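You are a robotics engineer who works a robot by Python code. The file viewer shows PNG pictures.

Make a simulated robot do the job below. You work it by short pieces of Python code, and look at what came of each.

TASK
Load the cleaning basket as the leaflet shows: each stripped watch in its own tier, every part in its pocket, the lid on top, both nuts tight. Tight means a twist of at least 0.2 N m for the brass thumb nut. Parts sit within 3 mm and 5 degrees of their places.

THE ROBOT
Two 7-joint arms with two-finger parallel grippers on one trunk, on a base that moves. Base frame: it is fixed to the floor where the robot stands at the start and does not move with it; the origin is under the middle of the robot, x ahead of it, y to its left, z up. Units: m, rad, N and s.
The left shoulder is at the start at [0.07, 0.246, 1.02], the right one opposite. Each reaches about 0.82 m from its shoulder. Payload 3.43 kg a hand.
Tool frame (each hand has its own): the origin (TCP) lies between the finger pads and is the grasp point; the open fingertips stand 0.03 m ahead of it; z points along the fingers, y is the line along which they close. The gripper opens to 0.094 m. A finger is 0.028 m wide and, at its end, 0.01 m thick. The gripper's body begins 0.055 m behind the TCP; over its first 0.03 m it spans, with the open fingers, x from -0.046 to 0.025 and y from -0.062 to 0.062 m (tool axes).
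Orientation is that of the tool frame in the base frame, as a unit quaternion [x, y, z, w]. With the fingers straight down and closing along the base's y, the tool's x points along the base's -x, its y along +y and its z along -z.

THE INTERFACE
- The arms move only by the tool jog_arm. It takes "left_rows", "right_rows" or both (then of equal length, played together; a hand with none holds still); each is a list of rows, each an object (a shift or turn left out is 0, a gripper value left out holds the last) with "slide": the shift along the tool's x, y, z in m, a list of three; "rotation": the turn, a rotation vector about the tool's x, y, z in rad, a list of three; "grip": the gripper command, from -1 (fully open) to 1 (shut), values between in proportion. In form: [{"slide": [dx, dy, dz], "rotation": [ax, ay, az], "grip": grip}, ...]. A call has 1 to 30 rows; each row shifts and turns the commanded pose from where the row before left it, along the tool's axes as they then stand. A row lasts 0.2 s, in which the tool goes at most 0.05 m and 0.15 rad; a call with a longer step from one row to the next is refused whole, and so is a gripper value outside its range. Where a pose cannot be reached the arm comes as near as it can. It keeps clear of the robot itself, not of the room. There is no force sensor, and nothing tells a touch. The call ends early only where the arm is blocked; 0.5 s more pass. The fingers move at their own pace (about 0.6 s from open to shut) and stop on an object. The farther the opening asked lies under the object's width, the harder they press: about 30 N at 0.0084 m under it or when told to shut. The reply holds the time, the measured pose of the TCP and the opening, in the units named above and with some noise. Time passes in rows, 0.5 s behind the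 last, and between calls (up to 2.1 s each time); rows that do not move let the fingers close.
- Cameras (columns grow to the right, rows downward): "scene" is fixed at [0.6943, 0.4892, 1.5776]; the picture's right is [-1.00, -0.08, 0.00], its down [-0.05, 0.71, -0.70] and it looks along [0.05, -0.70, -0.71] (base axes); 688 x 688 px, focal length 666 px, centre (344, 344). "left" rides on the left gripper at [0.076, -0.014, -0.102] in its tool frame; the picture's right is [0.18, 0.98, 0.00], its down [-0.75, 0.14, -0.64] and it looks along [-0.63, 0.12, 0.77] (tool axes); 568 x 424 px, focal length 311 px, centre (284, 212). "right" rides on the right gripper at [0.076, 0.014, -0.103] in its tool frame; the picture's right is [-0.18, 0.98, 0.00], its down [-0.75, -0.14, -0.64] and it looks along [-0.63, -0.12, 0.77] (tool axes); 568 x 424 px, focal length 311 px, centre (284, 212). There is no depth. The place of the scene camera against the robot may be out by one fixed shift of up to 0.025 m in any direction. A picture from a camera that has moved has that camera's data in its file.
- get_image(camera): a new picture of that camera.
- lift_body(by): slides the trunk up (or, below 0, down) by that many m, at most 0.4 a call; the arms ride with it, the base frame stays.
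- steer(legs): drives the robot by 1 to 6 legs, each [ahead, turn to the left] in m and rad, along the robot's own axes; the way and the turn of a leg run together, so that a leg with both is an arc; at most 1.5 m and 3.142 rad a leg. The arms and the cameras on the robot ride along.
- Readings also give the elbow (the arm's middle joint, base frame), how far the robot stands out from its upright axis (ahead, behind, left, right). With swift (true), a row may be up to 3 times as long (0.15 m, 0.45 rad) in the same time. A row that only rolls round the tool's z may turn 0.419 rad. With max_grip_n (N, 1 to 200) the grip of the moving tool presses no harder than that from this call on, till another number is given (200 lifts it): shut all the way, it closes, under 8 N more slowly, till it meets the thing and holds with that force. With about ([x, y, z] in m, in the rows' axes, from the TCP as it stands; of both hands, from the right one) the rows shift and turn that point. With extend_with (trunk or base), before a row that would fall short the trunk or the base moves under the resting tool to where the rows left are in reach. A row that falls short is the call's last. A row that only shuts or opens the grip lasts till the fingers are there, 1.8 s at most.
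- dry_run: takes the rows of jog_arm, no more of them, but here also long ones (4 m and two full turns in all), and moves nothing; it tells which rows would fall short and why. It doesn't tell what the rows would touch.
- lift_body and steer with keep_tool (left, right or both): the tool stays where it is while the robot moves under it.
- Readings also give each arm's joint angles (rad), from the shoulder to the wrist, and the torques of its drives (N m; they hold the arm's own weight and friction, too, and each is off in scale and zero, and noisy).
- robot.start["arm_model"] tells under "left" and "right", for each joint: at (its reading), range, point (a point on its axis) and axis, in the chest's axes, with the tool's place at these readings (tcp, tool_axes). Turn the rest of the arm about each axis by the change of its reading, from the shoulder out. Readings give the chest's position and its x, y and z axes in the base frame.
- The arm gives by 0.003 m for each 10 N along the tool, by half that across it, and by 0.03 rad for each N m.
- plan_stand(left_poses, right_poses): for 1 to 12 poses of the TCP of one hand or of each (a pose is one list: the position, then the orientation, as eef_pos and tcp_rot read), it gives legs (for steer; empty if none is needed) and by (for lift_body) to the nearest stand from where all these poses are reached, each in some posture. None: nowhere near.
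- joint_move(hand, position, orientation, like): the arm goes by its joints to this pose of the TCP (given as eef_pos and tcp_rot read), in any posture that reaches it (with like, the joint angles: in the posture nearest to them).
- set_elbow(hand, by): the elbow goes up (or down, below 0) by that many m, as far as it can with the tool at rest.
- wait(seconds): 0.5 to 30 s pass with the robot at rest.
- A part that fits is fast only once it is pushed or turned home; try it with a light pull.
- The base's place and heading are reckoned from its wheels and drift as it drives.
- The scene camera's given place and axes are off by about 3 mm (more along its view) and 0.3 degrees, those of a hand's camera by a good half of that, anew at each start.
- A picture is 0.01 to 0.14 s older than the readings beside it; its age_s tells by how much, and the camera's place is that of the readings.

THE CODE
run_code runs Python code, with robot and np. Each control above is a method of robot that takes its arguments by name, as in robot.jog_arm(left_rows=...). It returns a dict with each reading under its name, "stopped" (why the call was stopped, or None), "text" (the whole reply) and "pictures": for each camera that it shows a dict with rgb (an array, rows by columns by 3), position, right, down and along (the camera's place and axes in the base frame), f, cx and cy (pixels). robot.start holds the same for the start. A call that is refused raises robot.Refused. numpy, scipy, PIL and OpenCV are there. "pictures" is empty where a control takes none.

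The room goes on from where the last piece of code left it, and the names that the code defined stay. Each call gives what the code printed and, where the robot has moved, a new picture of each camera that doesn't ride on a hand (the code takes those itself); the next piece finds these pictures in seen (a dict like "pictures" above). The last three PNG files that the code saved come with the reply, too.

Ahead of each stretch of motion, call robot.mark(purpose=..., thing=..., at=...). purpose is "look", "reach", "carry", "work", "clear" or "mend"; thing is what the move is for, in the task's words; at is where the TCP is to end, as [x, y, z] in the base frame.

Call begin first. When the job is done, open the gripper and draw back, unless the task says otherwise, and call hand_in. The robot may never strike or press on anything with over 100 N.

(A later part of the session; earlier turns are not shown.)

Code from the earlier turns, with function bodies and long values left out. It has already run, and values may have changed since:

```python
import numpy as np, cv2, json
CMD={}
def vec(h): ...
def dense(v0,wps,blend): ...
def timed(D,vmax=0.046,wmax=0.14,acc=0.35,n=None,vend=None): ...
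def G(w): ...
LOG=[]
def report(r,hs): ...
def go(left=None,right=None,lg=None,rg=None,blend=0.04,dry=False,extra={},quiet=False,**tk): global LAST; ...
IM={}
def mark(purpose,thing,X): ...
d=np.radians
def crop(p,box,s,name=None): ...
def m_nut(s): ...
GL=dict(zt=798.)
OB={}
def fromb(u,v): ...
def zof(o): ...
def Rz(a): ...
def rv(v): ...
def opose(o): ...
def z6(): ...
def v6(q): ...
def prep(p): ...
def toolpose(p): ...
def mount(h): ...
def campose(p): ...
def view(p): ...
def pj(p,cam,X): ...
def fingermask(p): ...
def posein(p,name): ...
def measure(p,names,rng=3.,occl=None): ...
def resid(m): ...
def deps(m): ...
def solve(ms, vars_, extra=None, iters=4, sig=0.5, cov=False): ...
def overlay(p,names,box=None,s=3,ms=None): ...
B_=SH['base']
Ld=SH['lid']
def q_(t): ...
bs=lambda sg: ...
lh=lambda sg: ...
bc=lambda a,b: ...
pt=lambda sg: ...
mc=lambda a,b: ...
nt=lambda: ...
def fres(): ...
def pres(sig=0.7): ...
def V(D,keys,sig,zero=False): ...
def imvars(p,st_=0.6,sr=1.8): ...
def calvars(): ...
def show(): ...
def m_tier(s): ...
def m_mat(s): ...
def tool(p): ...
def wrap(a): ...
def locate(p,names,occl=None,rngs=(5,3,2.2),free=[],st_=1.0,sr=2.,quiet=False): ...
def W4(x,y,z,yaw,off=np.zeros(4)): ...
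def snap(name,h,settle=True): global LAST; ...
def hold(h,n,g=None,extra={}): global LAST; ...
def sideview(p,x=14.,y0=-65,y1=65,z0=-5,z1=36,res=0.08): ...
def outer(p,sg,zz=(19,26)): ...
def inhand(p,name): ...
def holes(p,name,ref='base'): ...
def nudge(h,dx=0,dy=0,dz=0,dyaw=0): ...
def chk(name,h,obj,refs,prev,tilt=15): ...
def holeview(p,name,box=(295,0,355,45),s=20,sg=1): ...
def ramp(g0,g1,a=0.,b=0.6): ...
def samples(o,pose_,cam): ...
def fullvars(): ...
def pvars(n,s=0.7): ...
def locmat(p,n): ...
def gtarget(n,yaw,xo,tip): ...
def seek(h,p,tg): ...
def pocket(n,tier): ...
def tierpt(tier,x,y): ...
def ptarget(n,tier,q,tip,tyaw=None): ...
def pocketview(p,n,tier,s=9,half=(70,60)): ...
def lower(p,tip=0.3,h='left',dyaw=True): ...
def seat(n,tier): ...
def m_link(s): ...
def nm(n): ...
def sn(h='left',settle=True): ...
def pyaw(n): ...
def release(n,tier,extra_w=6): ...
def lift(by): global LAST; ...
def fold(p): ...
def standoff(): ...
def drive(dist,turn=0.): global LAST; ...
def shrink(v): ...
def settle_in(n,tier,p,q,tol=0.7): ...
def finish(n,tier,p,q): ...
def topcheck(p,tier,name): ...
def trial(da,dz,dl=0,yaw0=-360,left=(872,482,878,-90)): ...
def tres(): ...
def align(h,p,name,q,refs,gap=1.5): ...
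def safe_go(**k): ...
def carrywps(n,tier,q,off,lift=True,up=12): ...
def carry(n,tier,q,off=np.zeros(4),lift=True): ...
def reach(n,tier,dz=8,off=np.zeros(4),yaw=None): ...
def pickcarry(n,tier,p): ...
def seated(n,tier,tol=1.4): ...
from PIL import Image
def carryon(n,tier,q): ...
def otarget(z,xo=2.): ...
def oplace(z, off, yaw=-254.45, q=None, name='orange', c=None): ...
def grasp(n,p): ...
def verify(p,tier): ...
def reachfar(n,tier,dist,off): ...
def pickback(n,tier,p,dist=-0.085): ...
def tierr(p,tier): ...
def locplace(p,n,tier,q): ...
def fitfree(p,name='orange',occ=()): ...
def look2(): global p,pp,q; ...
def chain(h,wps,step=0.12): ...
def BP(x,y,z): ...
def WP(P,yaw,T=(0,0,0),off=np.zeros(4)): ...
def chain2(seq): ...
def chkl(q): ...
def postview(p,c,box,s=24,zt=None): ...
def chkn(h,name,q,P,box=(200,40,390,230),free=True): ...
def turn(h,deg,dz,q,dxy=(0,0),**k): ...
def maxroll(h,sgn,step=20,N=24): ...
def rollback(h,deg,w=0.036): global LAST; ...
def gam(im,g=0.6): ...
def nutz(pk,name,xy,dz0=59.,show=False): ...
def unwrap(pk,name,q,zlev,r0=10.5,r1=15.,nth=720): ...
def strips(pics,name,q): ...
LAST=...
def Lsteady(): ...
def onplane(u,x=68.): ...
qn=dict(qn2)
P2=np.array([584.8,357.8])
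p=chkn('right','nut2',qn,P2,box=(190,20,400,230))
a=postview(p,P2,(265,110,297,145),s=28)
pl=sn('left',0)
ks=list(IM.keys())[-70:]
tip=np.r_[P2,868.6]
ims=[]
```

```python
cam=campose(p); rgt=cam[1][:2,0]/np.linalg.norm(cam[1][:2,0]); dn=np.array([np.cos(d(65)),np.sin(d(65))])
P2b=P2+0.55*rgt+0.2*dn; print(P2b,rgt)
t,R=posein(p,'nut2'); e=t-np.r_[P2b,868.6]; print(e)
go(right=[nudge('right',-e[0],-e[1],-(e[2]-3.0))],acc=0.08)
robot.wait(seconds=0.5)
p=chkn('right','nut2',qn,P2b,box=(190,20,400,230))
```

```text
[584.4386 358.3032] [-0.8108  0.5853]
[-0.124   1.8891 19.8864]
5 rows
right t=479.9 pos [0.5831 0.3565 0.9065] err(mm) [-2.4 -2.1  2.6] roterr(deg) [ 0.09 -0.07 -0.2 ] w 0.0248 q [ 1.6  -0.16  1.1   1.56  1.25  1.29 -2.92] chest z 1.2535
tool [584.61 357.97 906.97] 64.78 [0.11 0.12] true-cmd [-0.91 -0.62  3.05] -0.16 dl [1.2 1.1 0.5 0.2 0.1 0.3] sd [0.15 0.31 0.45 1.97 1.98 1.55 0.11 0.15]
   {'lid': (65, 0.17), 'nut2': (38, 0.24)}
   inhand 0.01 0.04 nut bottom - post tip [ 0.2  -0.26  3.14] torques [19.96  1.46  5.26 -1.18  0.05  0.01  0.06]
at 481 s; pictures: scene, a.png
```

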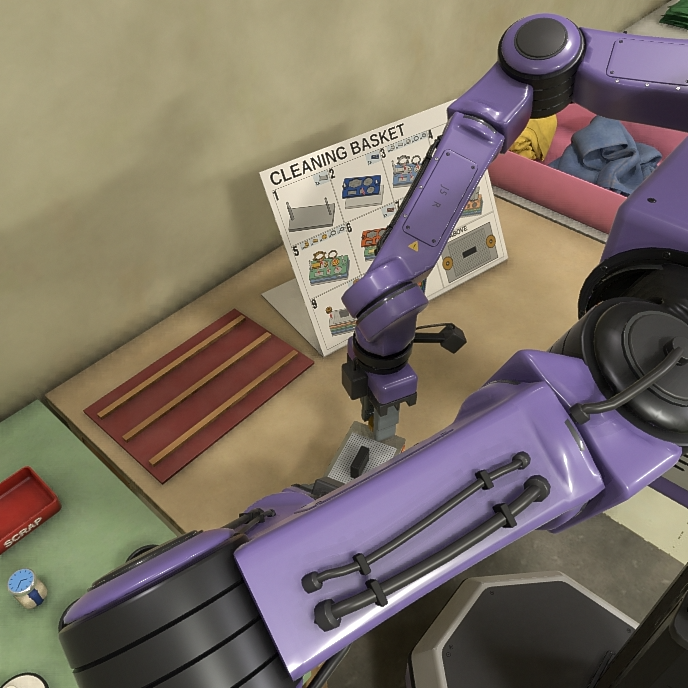

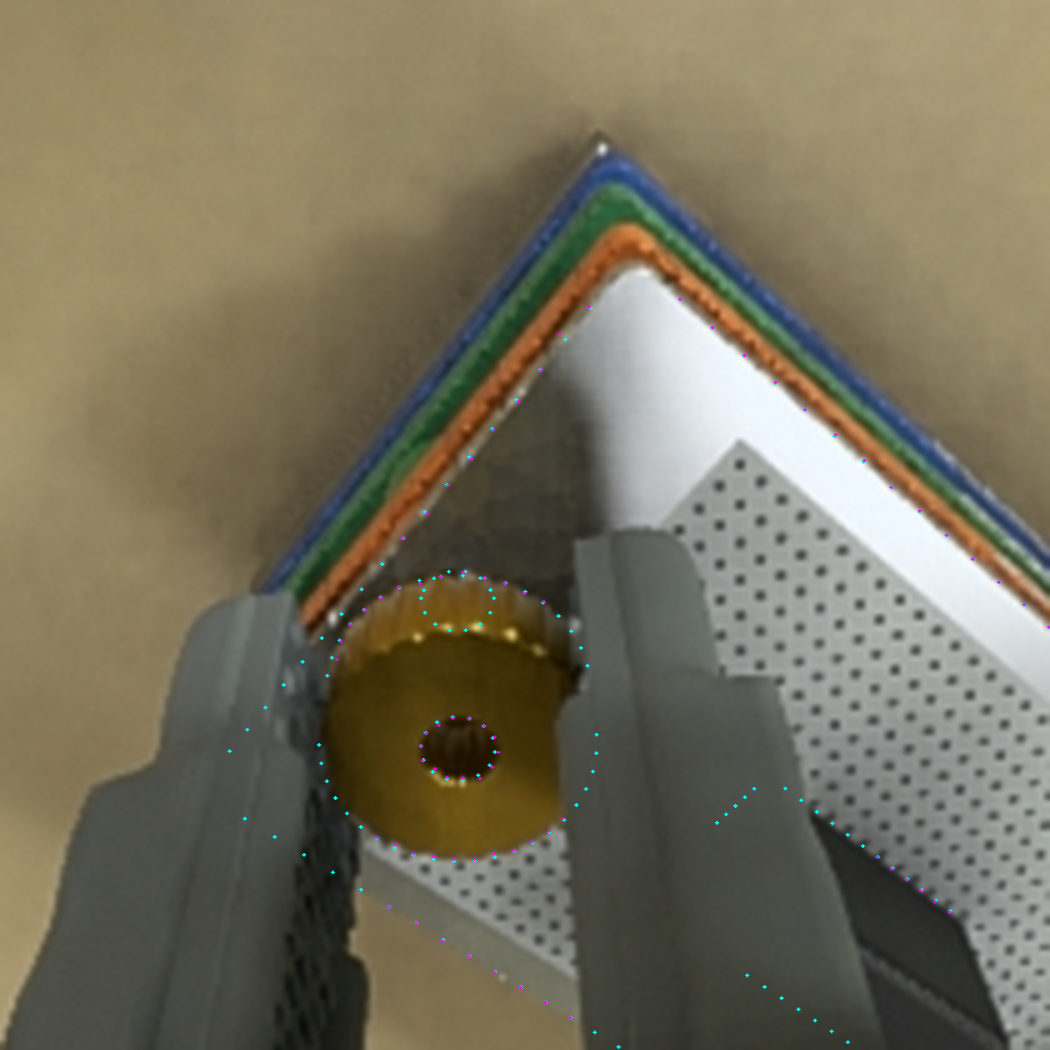

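```python
go(right=[nudge('right',0,0,-7.0)],acc=0.04)
p=chkn('right','nut2',qn,P2b,box=(190,20,400,230)); print(LAST['right_width'])
```

```text
4 rows
right t=484.7 pos [0.5834 0.3563 0.8991] err(mm) [-2.1 -2.3  2.2] roterr(deg) [ 0.25 -0.06 -0.2 ] w 0.0248 q [ 1.59 -0.17  1.09  1.55  1.25  1.27 -2.91] chest z 1.2535
tool [585.37 357.33 899.11] 64.82 [0.12 0.1 ] true-cmd [-0.15 -1.25  2.2 ] -0.13 dl [ 1.8  0.3 -0.  -0.  -0.1 -0. ] sd [0.15 0.29 0.73 1.98 1.99 1.51 0.12 0.15]
   {'lid': (50, 0.14), 'nut2': (38, 0.28)}
   inhand 0.01 0.03 nut bottom - post tip [ 0.97 -0.91 -4.72] torques [20.19  0.72  5.18 -1.1   0.01  0.04  0.07]
0.0248
at 486 s; pictures: scene, a.png
```

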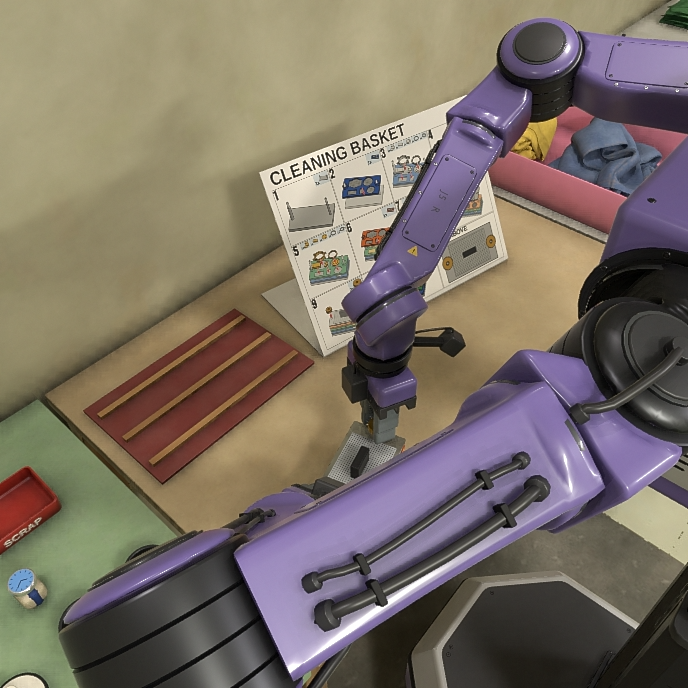

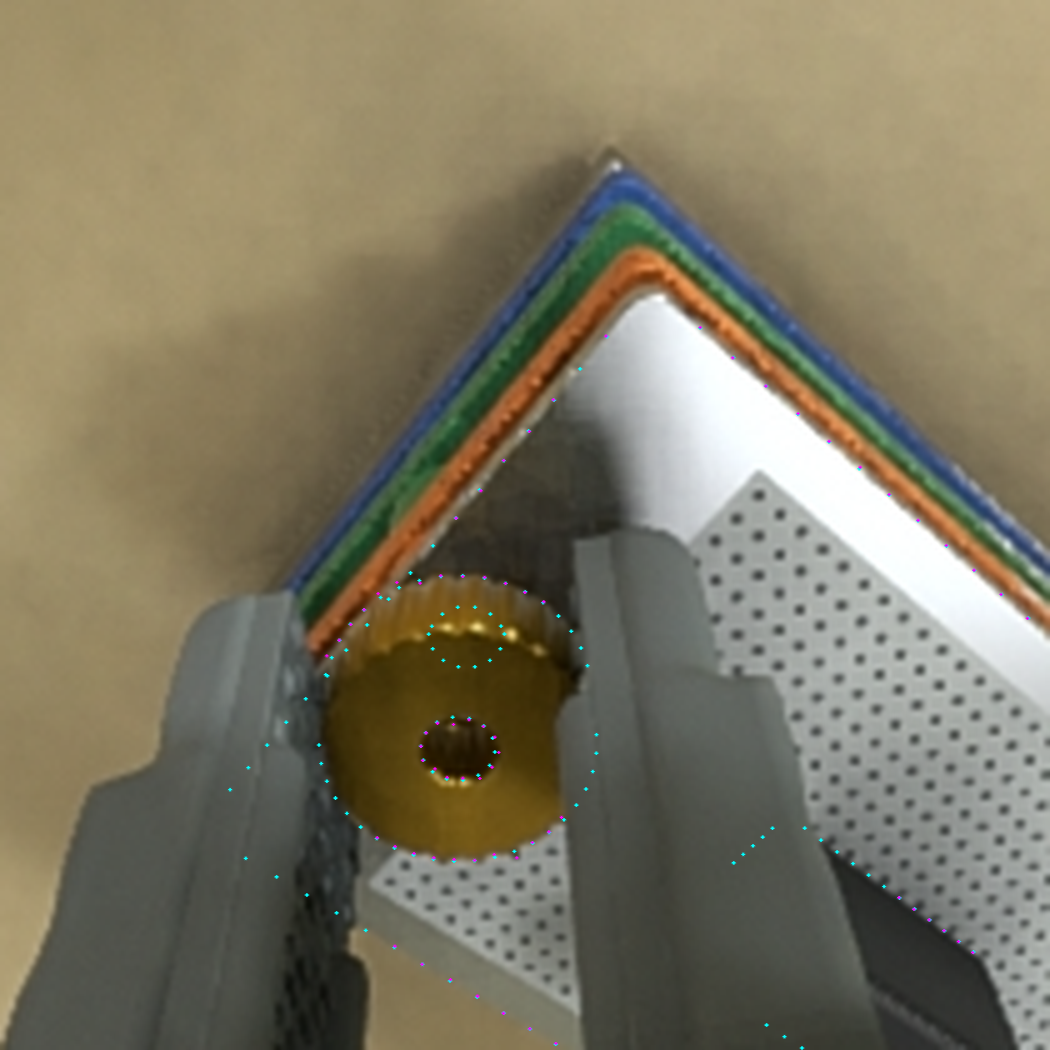

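```python
go(right=[nudge('right',-0.8,0.8,-3.2)],acc=0.04)
p=chkn('right','nut2',qn,P2b,box=(190,20,400,230)); print(LAST['right_width'])
```

```text
3 rows
right t=488.3 pos [0.5839 0.3571 0.897 ] err(mm) [-0.8 -2.3  3.3] roterr(deg) [ 0.16  0.02 -0.2 ] w 0.0242 q [ 1.58 -0.17  1.08  1.55  1.24  1.27 -2.91] chest z 1.2535
tool [585.03 357.66 896.3 ] 64.81 [0.07 0.19] true-cmd [ 0.31 -1.73  2.58] -0.13 dl [ 0.9  0.  -0.4 -0.1 -0.1 -0. ] sd [0.15 0.29 0.71 1.98 1.99 1.59 0.11 0.14]
   {'lid': (51, 0.17), 'nut2': (38, 0.35)}
   inhand -0.17 0.05 nut bottom - post tip [ 0.66 -0.36 -7.53] torques [18.77  1.75  4.45 -0.99  0.07  0.02  0.06]
0.0242
at 489 s; pictures: scene, a.png
```

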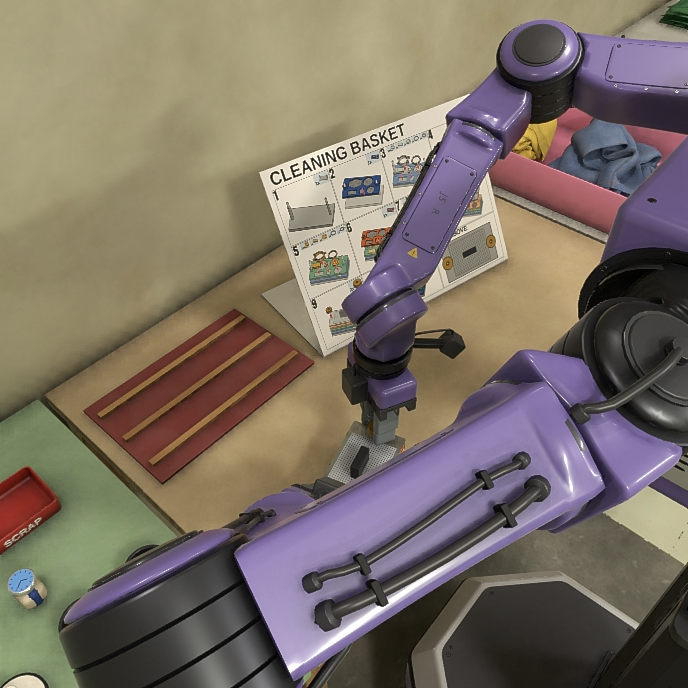

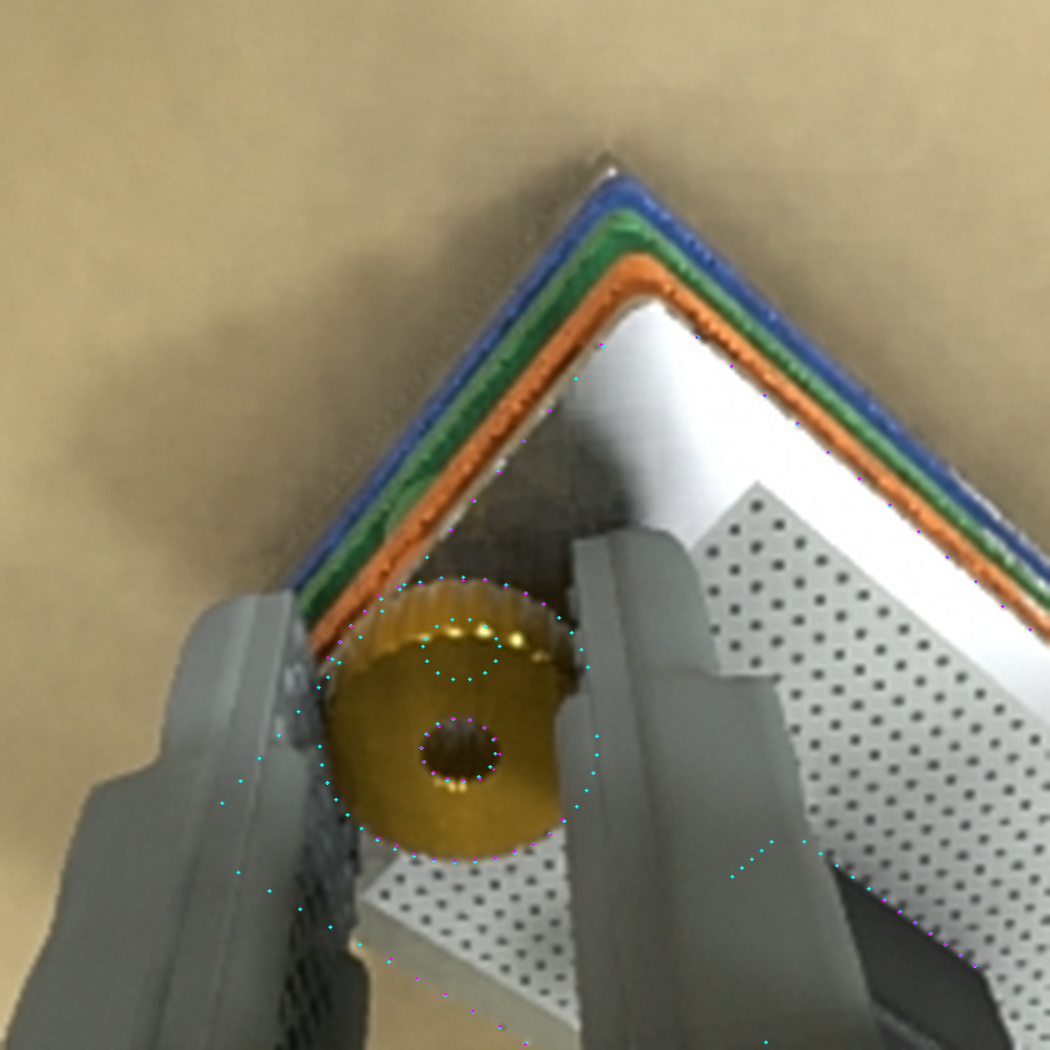

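```python
def roll(h,deg,wmax=0.3,extra={}):
    global LAST
    c=vec(h); K=timed(dense(c,[[c[0],c[1],c[2],c[3]+d(deg)]],0),wmax=wmax)
    rows=[dict(rotation=[0,0,float(-(K[i+1,3]-K[i,3]))]) for i in range(len(K)-1)]
    r=robot.dry_run(**{h+'_rows':rows}); assert 'every row' in r['text'],r['text']
    r=robot.jog_arm(**{h+'_rows':rows},**extra); LAST=r
    if r['stopped'] or 'short' in r['text']: print(r['text']); raise RuntimeError
    CMD[h]['yaw']=K[-1,3]; LOG.append((r,{k:vec(k) for k in CMD})); print(len(rows),'rows'); report(r,[h]); print('   torques',np.round(r[h+'_joint torques'],2))
maxroll('right',-1,step=11,N=30)
mark('work','brass thumb nut',np.array([P2b[0],P2b[1],891.5])/1000)
p0=p; TOT=0
roll('right',-328,wmax=0.26); TOT+=328
p=chkn('right','nut2',qn,P2b,box=(190,20,400,230)); print(LAST['right_width'])
Image.fromarray(p['rgb']).resize((1136,848)).save('b.png')
```

```text
every row is in reach
25 rows
right t=496.8 pos [0.5842 0.3582 0.8962] err(mm) [-0.5 -1.2  2.5] roterr(deg) [ 0.16 -0.2   0.18] w 0.0234 q [ 0.87 -0.04  1.69  1.55  0.17  2.05  2.26] chest z 1.254
   torques [15.12 -6.37  3.61  3.29  0.77  0.95  0.09]
tool [584.72 358.77 895.64] 96.88 [0.36 0.23] true-cmd [ 0.   -0.61  1.92] -0.06 dl [ 1.1 -0.1 -0.6  0.  -0.2  0.2] sd [0.19 0.38 0.81 1.99 1.99 1.81 0.16 0.21]
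   {'lid': (30, 0.15), 'nut2': (34, 0.69)}
   inhand 0.41 -0.09 nut bottom - post tip [ 0.65  0.22 -8.19] torques [15.87 -6.01  3.57  3.17  0.94  0.9   0.1 ]
0.0234
at 498 s; pictures: scene, a.png, b.png
```

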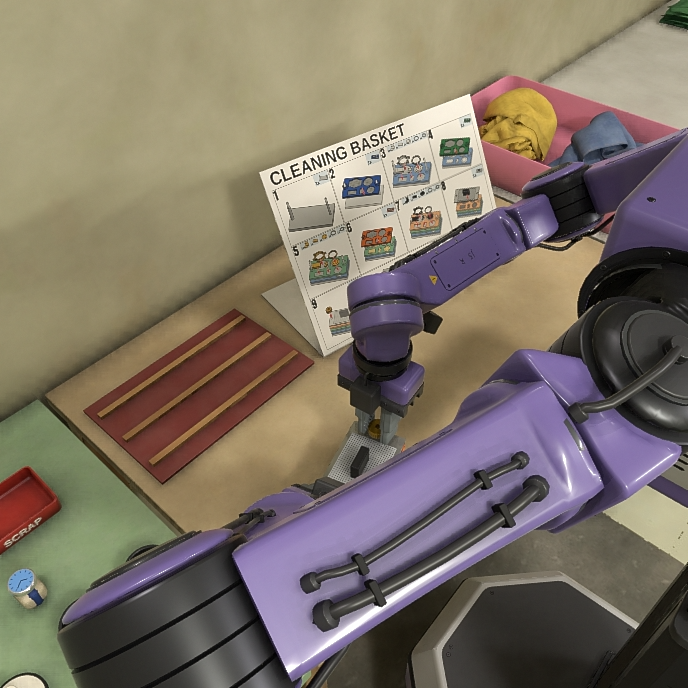

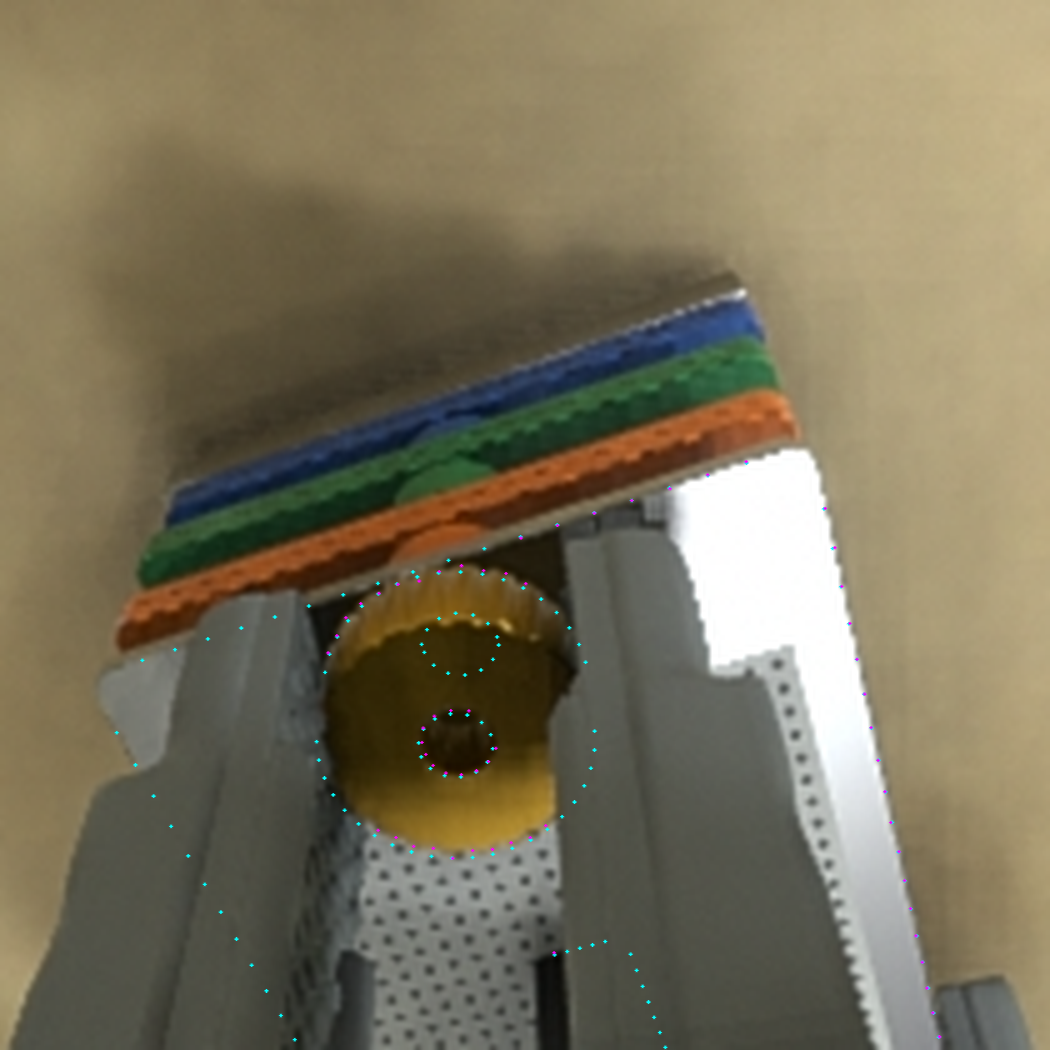

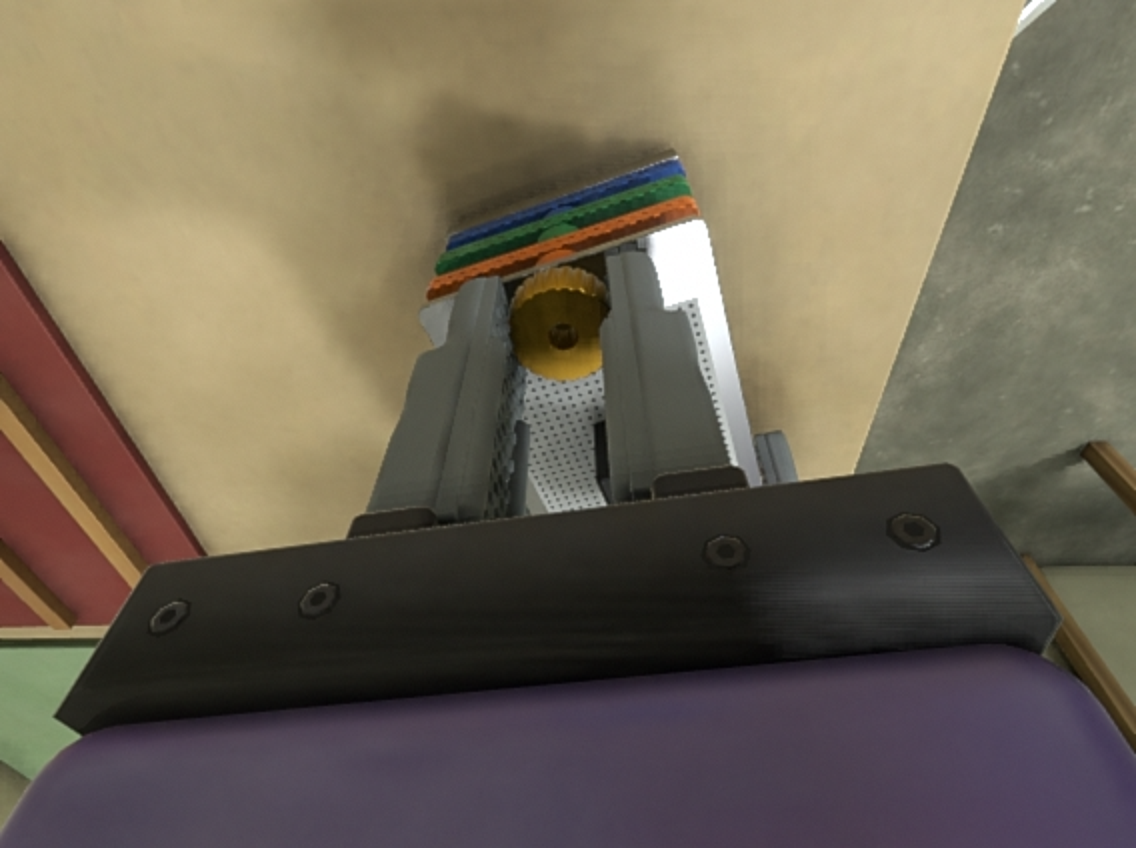

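```python
maxroll('right',1,step=12,N=30)
rollback('right',320,w=0.034)
p=sn('right',0)
pp=nutz(p,'nut2',(P2b[0]+0.4,P2b[1]),59.5)
print(tool(pp), OB['nut2'], np.round(LAST['right_joint torques'],2))
Image.fromarray(overlay(pp,['lid','nut2'],(190,20,400,230),5,pp['ms'])).save('a.png')
```

```text
right hand would fall short: row 29, 30 (row 29: joint 7 at its end (1 is at the shoulder); short by 0.001 m and 0.209 rad; another posture of the arm reaches the last pose; with extend_with the robot looks for a place from which the rows are in reach)
right t=500.4 pos [0.5825 0.3565 0.8964] err(mm) [-2.2 -2.9  2.7] roterr(deg) [ 0.27 -0.24 -0.39] w 0.0346 q [ 0.87 -0.03  1.69  1.55  0.17  2.05  2.27] chest z 1.254
21 rows
right t=505.3 pos [0.583  0.3563 0.896 ] err(mm) [-1.7 -3.1  2.3] roterr(deg) [ 0.33 -0.15  0.04] w 0.0346 q [ 1.57 -0.16  1.09  1.55  1.23  1.27 -2.77] chest z 1.2536
57 nut dz 60.5 gap to lid 2.92 {'lid': (64, 0.41), 'nut2': (54, 0.27)}
(array([583.5909, 356.8801, 896.6711]), np.float64(56.95779049723747), array([0.1618, 0.4572])) {'kind': 'nut', 'x': 584.8397943706686, 'y': 358.3025378802215, 'yaw': 0.0, 'on': 'stack', 'dz': 60.497816984250704} [19.02  1.53  5.22 -0.87  0.06 -0.06  0.13]
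at 506 s; pictures: scene, a.png
```

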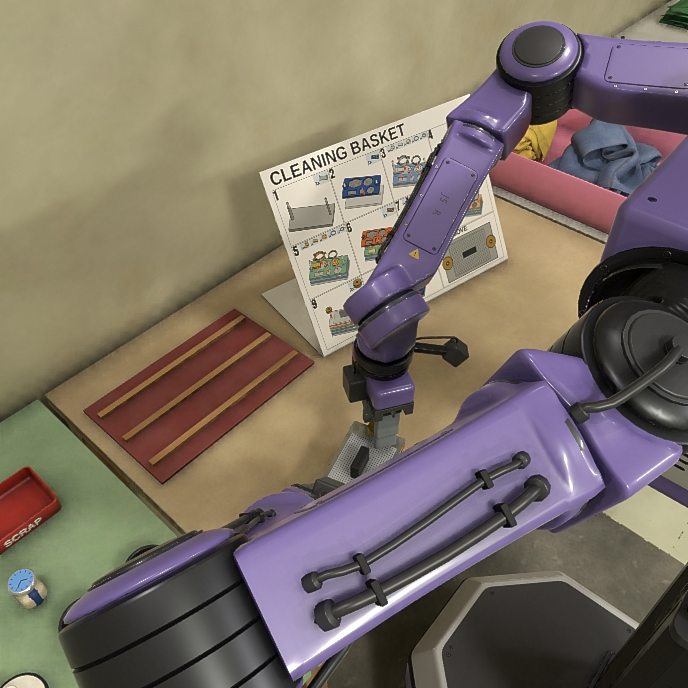

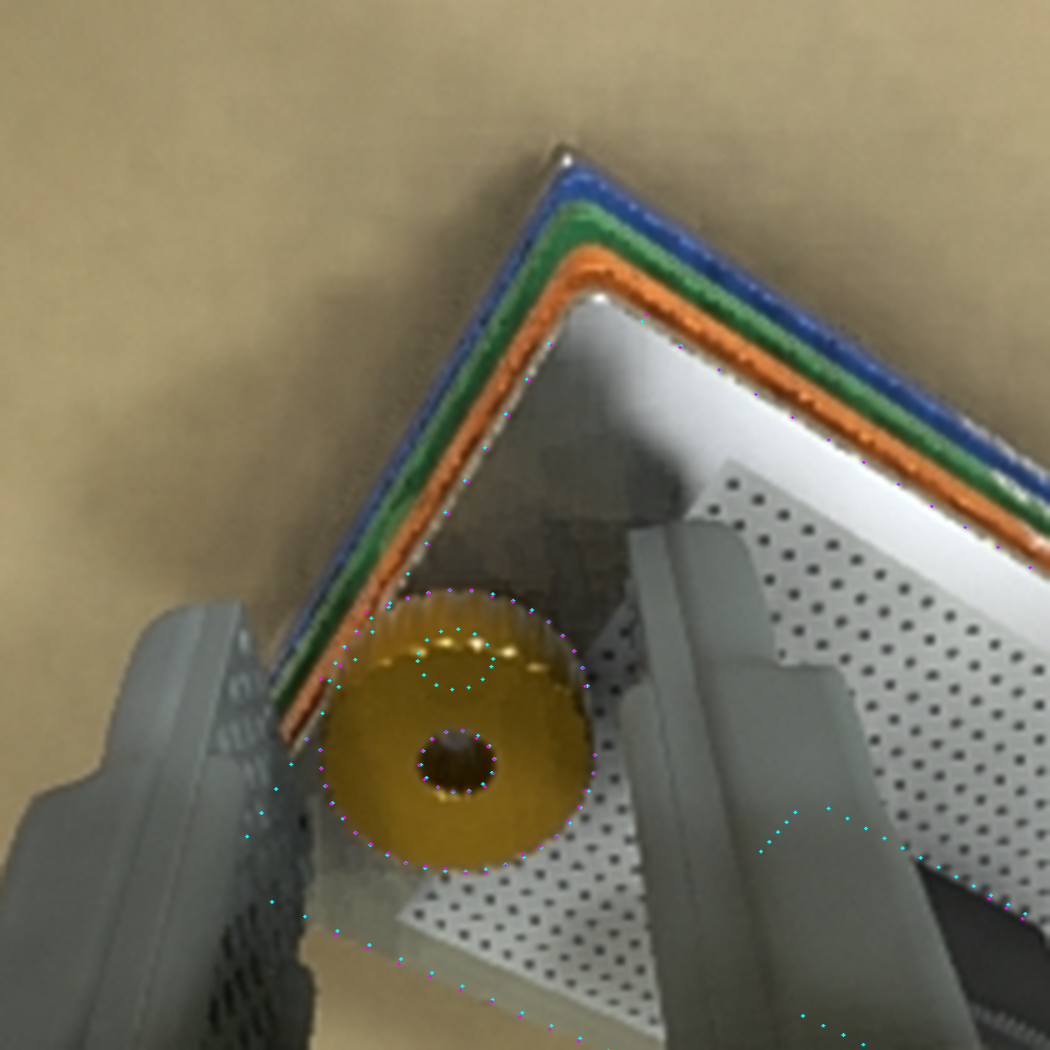

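```python
go(right=[nudge('right',1.1,1.3,-2.6)],acc=0.08)
hold('right',1,1.,dict(max_grip_n=20))
maxroll('right',-1,step=12,N=30)
print(np.round(LAST['right_joint torques'],2))
pa=chkn('right','nut2',qn,P2b,box=(190,20,400,230))
```

```text
2 rows
right t=508.3 pos [0.5829 0.358  0.8932] err(mm) [-2.9 -2.7  2.1] roterr(deg) [ 0.32  0.01 -0.18] w 0.0346 q [ 1.57 -0.17  1.08  1.54  1.23  1.27 -2.78] chest z 1.2536
right t=509.2 pos [0.5844 0.3575 0.8933] err(mm) [-1.4 -3.2  2.2] roterr(deg) [ 0.25 -0.08 -0.18] w 0.0236 q [ 1.57 -0.17  1.08  1.54  1.23  1.27 -2.77] chest z 1.2536
every row is in reach
[19.29 -1.36  5.56 -0.52  0.25 -0.22  0.13]
tool [585.08 359.66 893.77] 56.83 [0.14 0.29] true-cmd [-0.74 -1.02  2.65] -0.12 dl [ 1.3  1.7  0.4  0.9  0.4 -0.4] sd [0.14 0.28 0.41 1.93 1.96 1.56 0.11 0.16]
   {'lid': (65, 0.3), 'nut2': (35, 0.22)}
   inhand -0.24 -0.06 nut bottom - post tip [  0.9    1.7  -10.06] torques [18.77 -1.14  5.68 -0.61  0.32 -0.26  0.09]
at 510 s; pictures: scene, a.png
```

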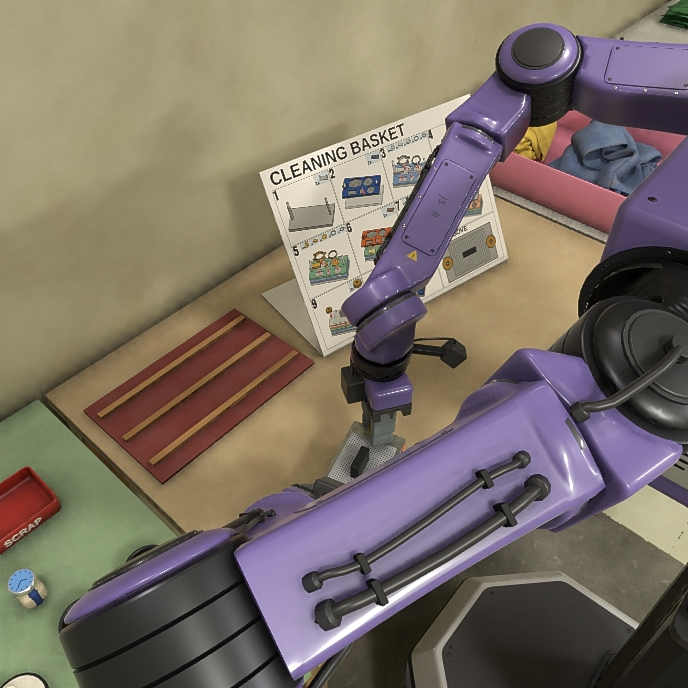

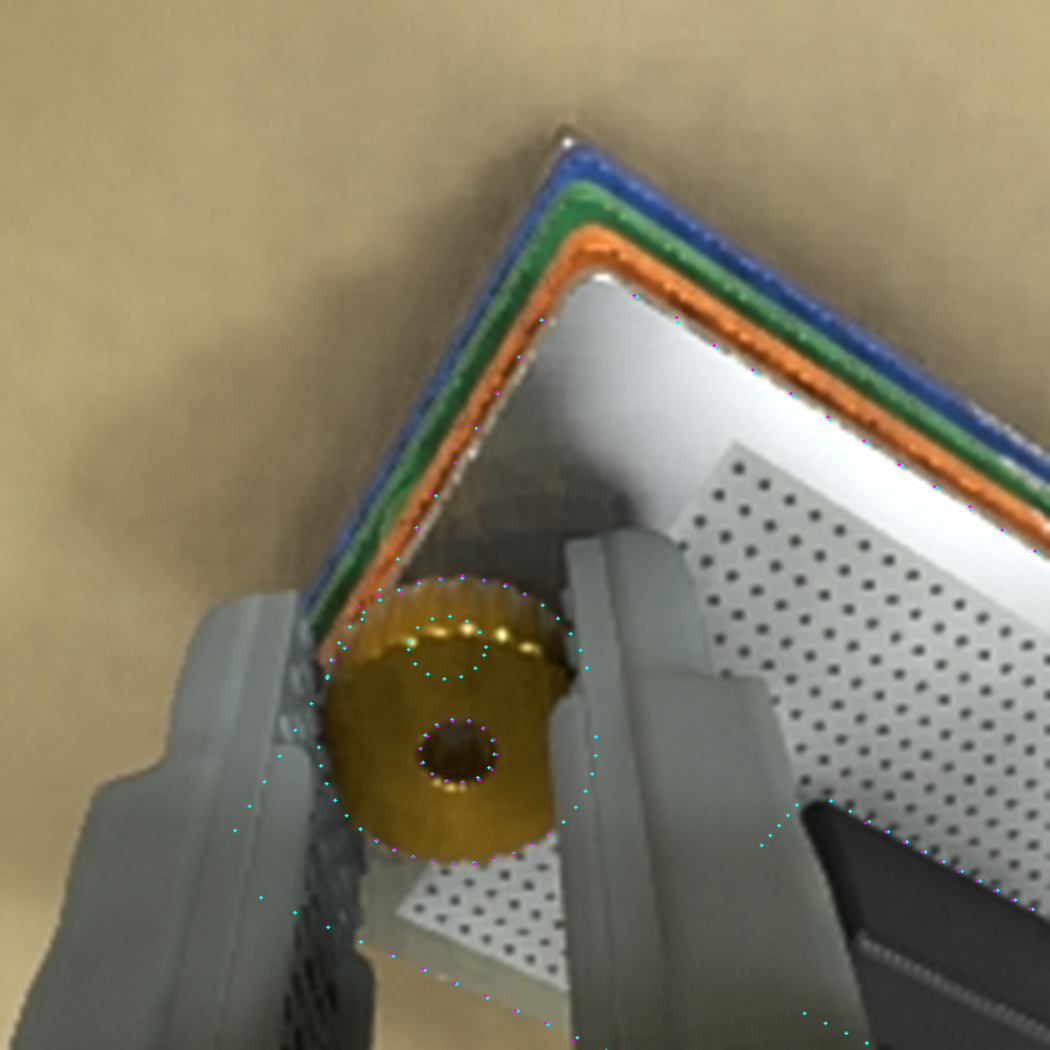

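```python
q=dict(qn,x=0.8,y=0.0,z=33.4)
r=turn('right',-355,-1.3,q,dxy=(0.7,0.),dry=True) if False else None
turn('right',-355,-1.3,q,dxy=(0.7,0.)); TOT+=355
p=chkn('right','nut2',q,P2b,box=(190,20,400,230)); print(LAST['right_width'])
```

```text
47 rows
right t=522.8 pos [0.5845 0.359  0.8929] err(mm) [-2.  -1.7  3.1] roterr(deg) [ 0.    0.   -0.03] w 0.0236 q [ 0.77 -0.06  1.78  1.53  0.01  2.14  2.76] chest z 1.2536
   torques at stop [ 18.3  -10.16   4.3    4.25   0.15  -0.01   0.04]
tool [585.14 359.78 892.55] 62.07 [ 0.04 -0.02] true-cmd [-1.32 -0.94  2.74] 0.13 dl [ 1.5  0.9 -0.3  0.  -0.   0.3] sd [0.15 0.25 0.65 1.97 1.99 1.55 0.12 0.18]
   {'lid': (54, 0.17), 'nut2': (35, 0.32)}
   inhand 0.98 0.02 nut bottom - post tip [ 0.25  0.61 -9.48] torques [18.03 -9.71  4.38  4.26  0.07 -0.03  0.05]
0.0236
at 524 s; pictures: scene, a.png
```

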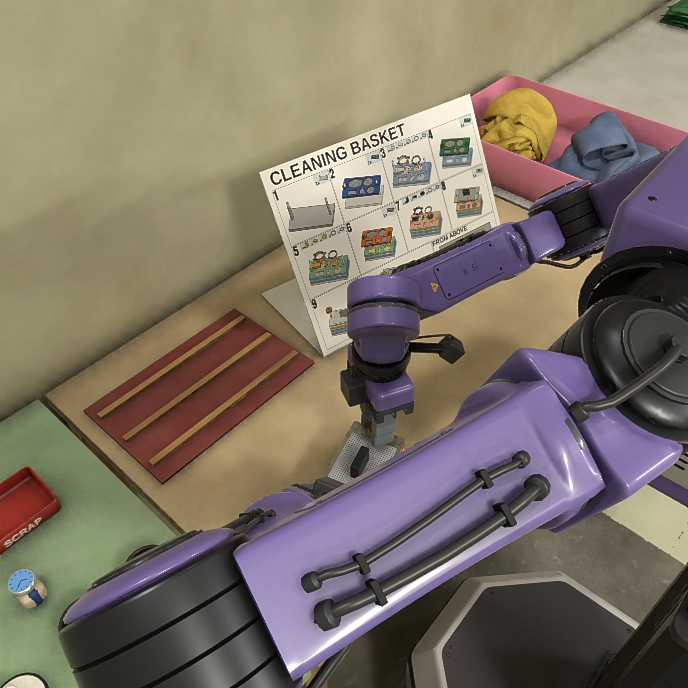

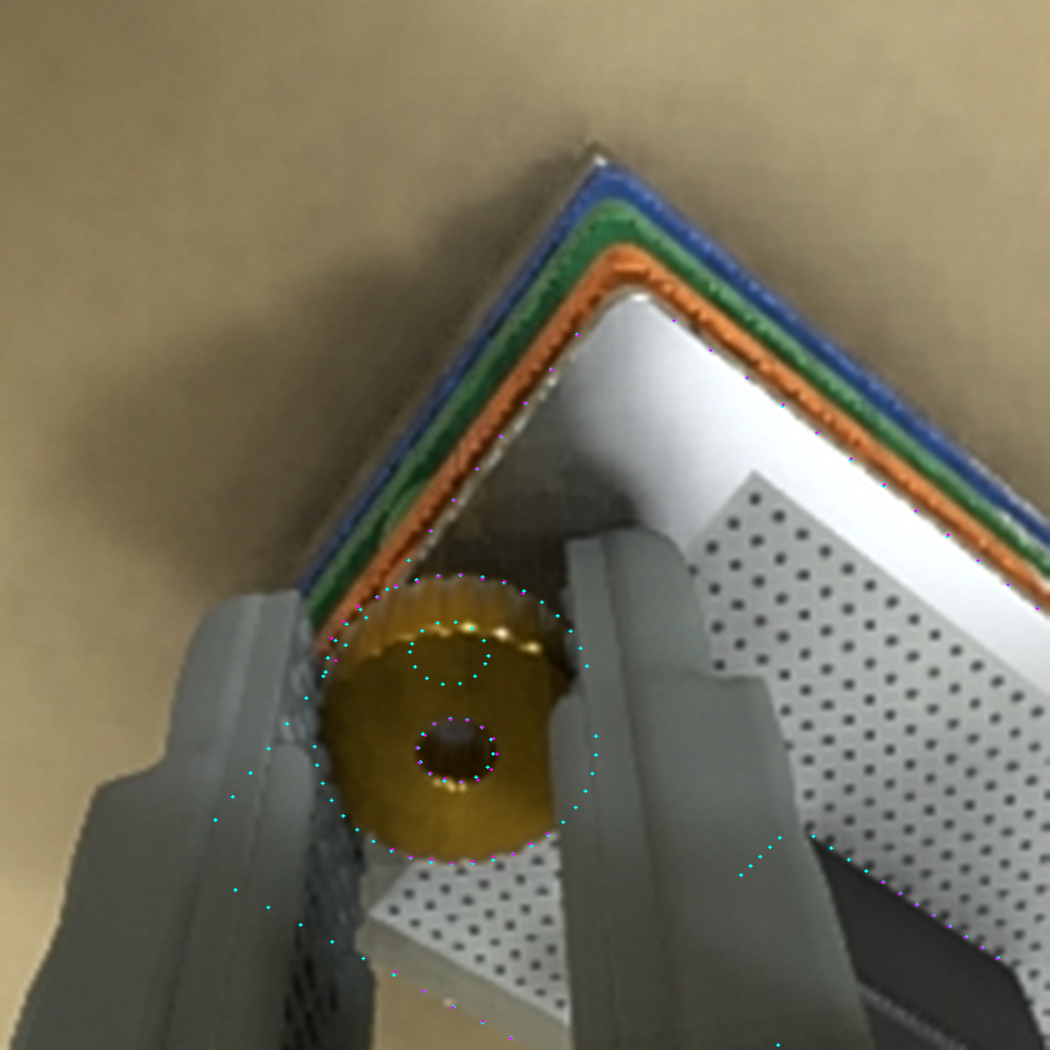

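```python
rollback('right',357,w=0.034)
p=sn('right',0)
q2=dict(q,z=33.4)
p['held']={'nut2':q2}
locate(p,['lid','nut2'],occl=['lid','nut2'],free=V(q2,'xy',2.),st_=1.5,rngs=(7,4,2.2))
print(q2,np.round(LAST['right_joint torques'],2))
Image.fromarray(overlay(p,['lid','nut2'],(190,20,400,230),5,p['ms'])).save('a.png')
```

```text
right t=526.9 pos [0.5839 0.3581 0.8939] err(mm) [-2.5 -2.6  4.1] roterr(deg) [ 0.01 -0.16  0.19] w 0.0346 q [ 0.78 -0.06  1.78  1.53  0.01  2.14  2.76] chest z 1.2536
23 rows
right t=532.2 pos [0.5843 0.3584 0.8947] err(mm) [-2.1 -2.3  4.9] roterr(deg) [ 0.09 -0.24  0.27] w 0.0346 q [ 1.58 -0.18  1.08  1.54  1.24  1.27 -2.81] chest z 1.2545
tool [585.25 358.56 895.63] 59.2 [0.27 0.13] true-cmd [-1.21 -2.16  5.82] 0.25 dl [ 1.1  0.1  0.9  0.8  0.4 -1.3] sd [0.13 0.25 0.45 1.94 1.97 1.49 0.12 0.11]
   {'lid': (57, 0.3), 'nut2': (52, 0.53)}
{'x': 2.115831557103173, 'y': 0.08594540561102816, 'z': 33.4, 'yaw': -170.08197931301007, 'rx': 0.0, 'ry': 0.0} [18.99  0.56  4.96 -1.23 -0.02  0.    0.11]
at 532 s; pictures: scene, a.png
```

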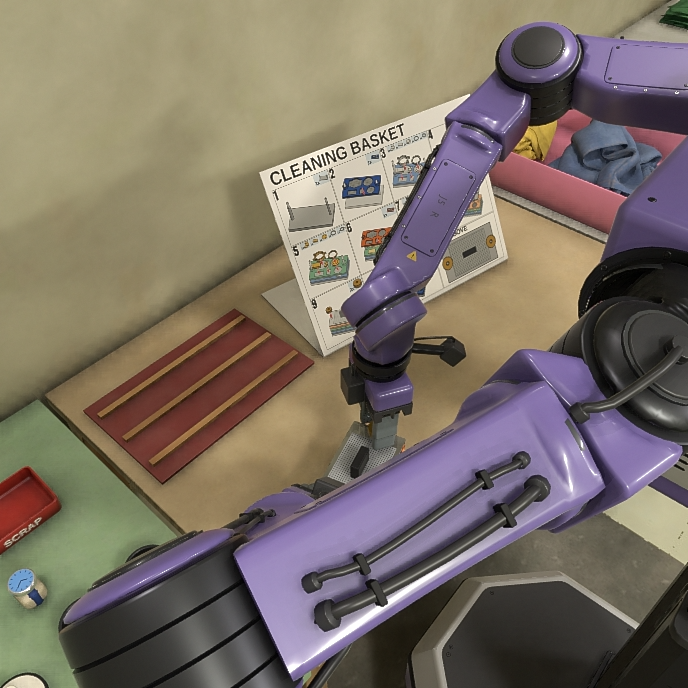

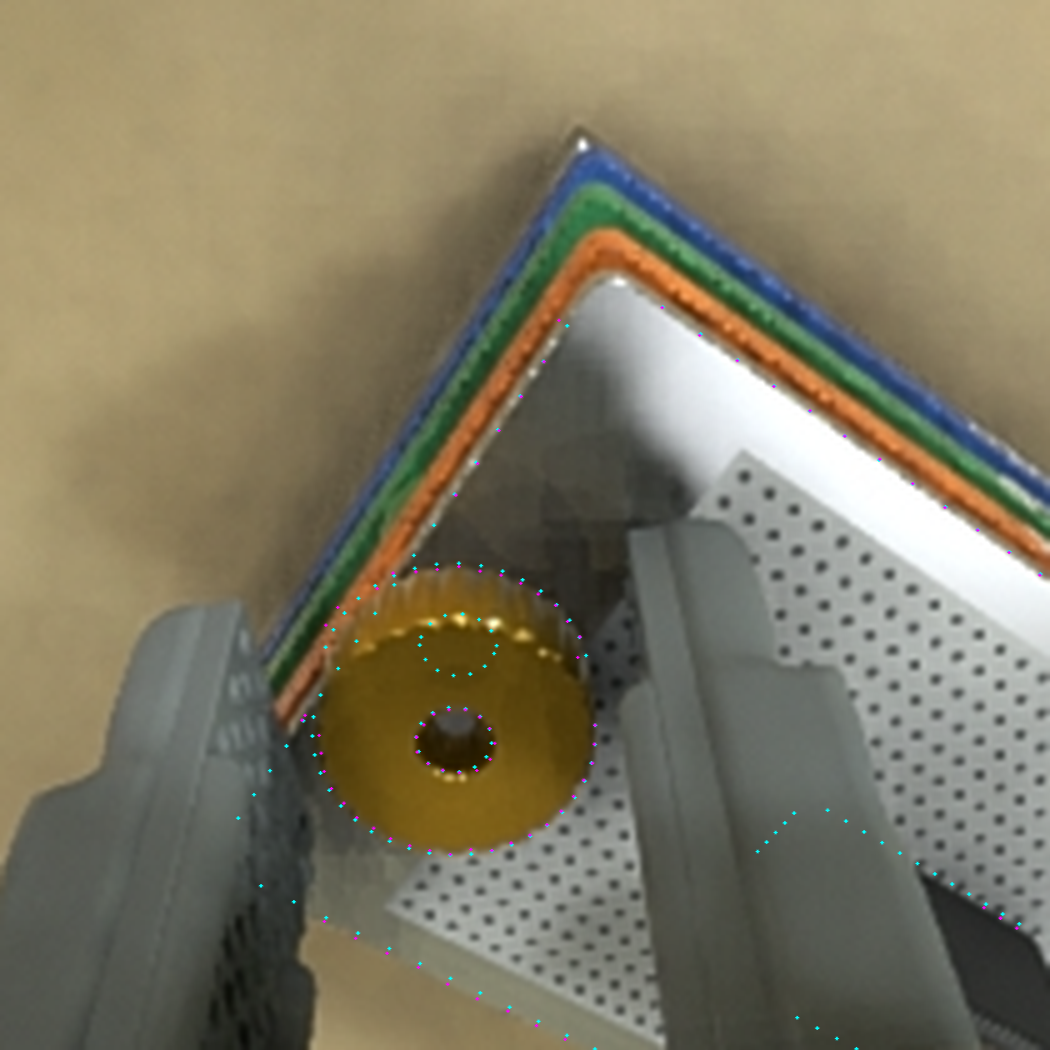

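```python
go(right=[nudge('right',-0.3,0,-2.4)],acc=0.08)
hold('right',1,1.,dict(max_grip_n=20))
p=sn('right',0); locate(p,['lid'],st_=1.5,rngs=(7,4,2.2))
zb=859.1; q=dict(qn,x=0.,y=0.,z=tool(p)[0][2]-zb); p['held']={'nut2':q}
locate(p,['lid','nut2'],occl=['lid','nut2'],free=V(q,'xy',2.),st_=1.5,rngs=(7,4,2.2)); print(q,np.round(LAST['right_joint torques'],2))
if abs(q['x'])<0.6: roll('right',-355,wmax=0.26)
else: turn('right',-355,-0.5,q)
TOT+=355
p=chkn('right','nut2',q,P2b,box=(190,20,400,230)); print(LAST['right_width'])
```

```text
2 rows
right t=535.4 pos [0.585  0.3588 0.8918] err(mm) [-1.1 -1.9  4.4] roterr(deg) [ 0.18 -0.32  0.04] w 0.0346 q [ 1.57 -0.18  1.07  1.53  1.23  1.26 -2.81] chest z 1.2545
right t=536.6 pos [0.5852 0.3585 0.8916] err(mm) [-0.9 -2.2  4.2] roterr(deg) [ 0.1  -0.4   0.04] w 0.0237 q [ 1.57 -0.18  1.07  1.53  1.23  1.26 -2.81] chest z 1.2545
tool [585.08 359.85 890.99] 59.05 [0.46 0.16] true-cmd [-1.08 -0.87  3.58] 0.11 dl [ 0.9  0.3 -0.2  0.5  0.4 -0.7] sd [0.14 0.21 0.47 1.92 1.96 1.5 ]
   {'lid': (63, 0.31)}
tool [584.93 360.63 890.65] 59.07 [0.48 0.15] true-cmd [-1.24 -0.09  3.23] 0.12 dl [ 0.7  1.  -0.6  0.2  0.1 -0.5] sd [0.14 0.3  0.45 1.94 1.96 1.54 0.13 0.2 ]
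   {'lid': (56, 0.19), 'nut2': (32, 0.27)}
{'x': 0.9147356462685742, 'y': 0.026487733879812847, 'z': np.float64(31.8935301049371), 'yaw': -170.08197931301007, 'rx': 0.0, 'ry': 0.0} [19.14 -1.43  5.98 -0.74  0.43 -0.12  0.05]
47 rows
right t=547.3 pos [0.5838 0.3592 0.8908] err(mm) [-2.3 -1.5  3.9] roterr(deg) [-0.15 -0.18  0.33] w 0.0237 q [ 0.79 -0.06  1.76  1.52  0.04  2.12  2.74] chest z 1.2529
   torques at stop [ 16.94 -11.48   4.45   4.59   0.26   0.03   0.11]
tool [585.17 360.17 889.78] 64.3 [ 0.18 -0.1 ] true-cmd [-0.93 -0.59  2.87] 0.36 dl [ 1.7  0.9 -0.6  0.  -0.1 -0.6] sd [0.14 0.24 0.63 1.98 1.99 1.55 0.12 0.18]
   {'lid': (51, 0.15), 'nut2': (33, 0.32)}
   inhand 0.95 0.03 nut bottom - post tip [  0.38   0.97 -10.74] torques [ 17.43 -10.87   4.31   4.7    0.42  -0.06   0.09]
0.0237
at 548 s; pictures: scene, a.png
```

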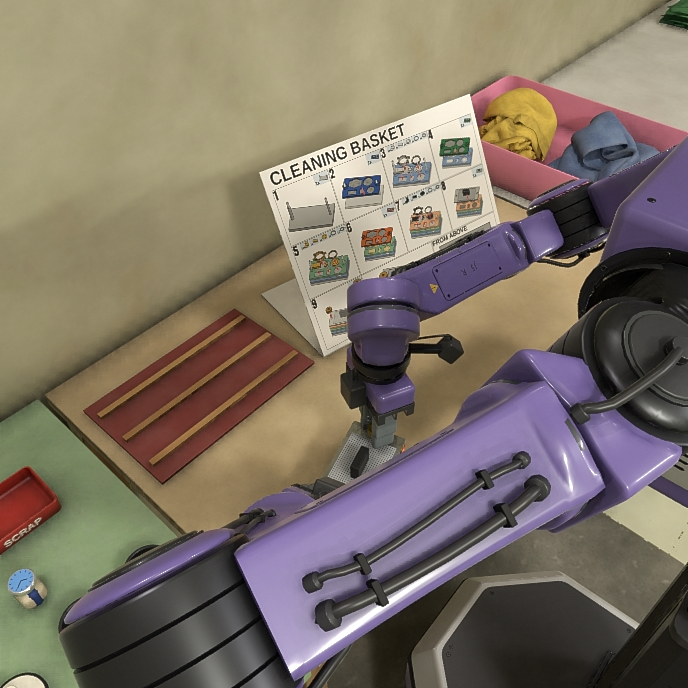

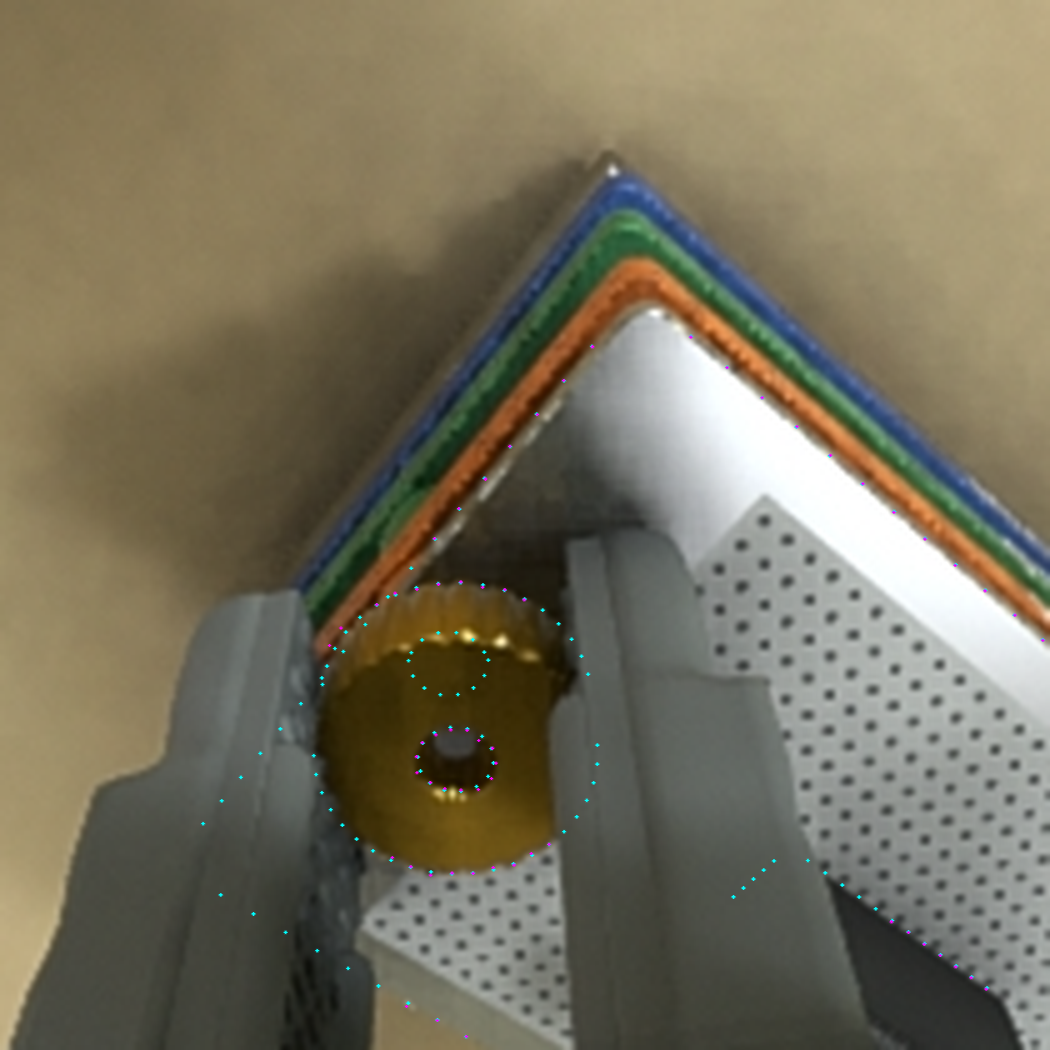

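```python
go(right=[nudge('right',-0.3,-0.3,0.9)],rg=lambda u:G(0.034),acc=0.35) if False else None
```

```text
at 548 s; pictures: none, as the robot has not moved
```

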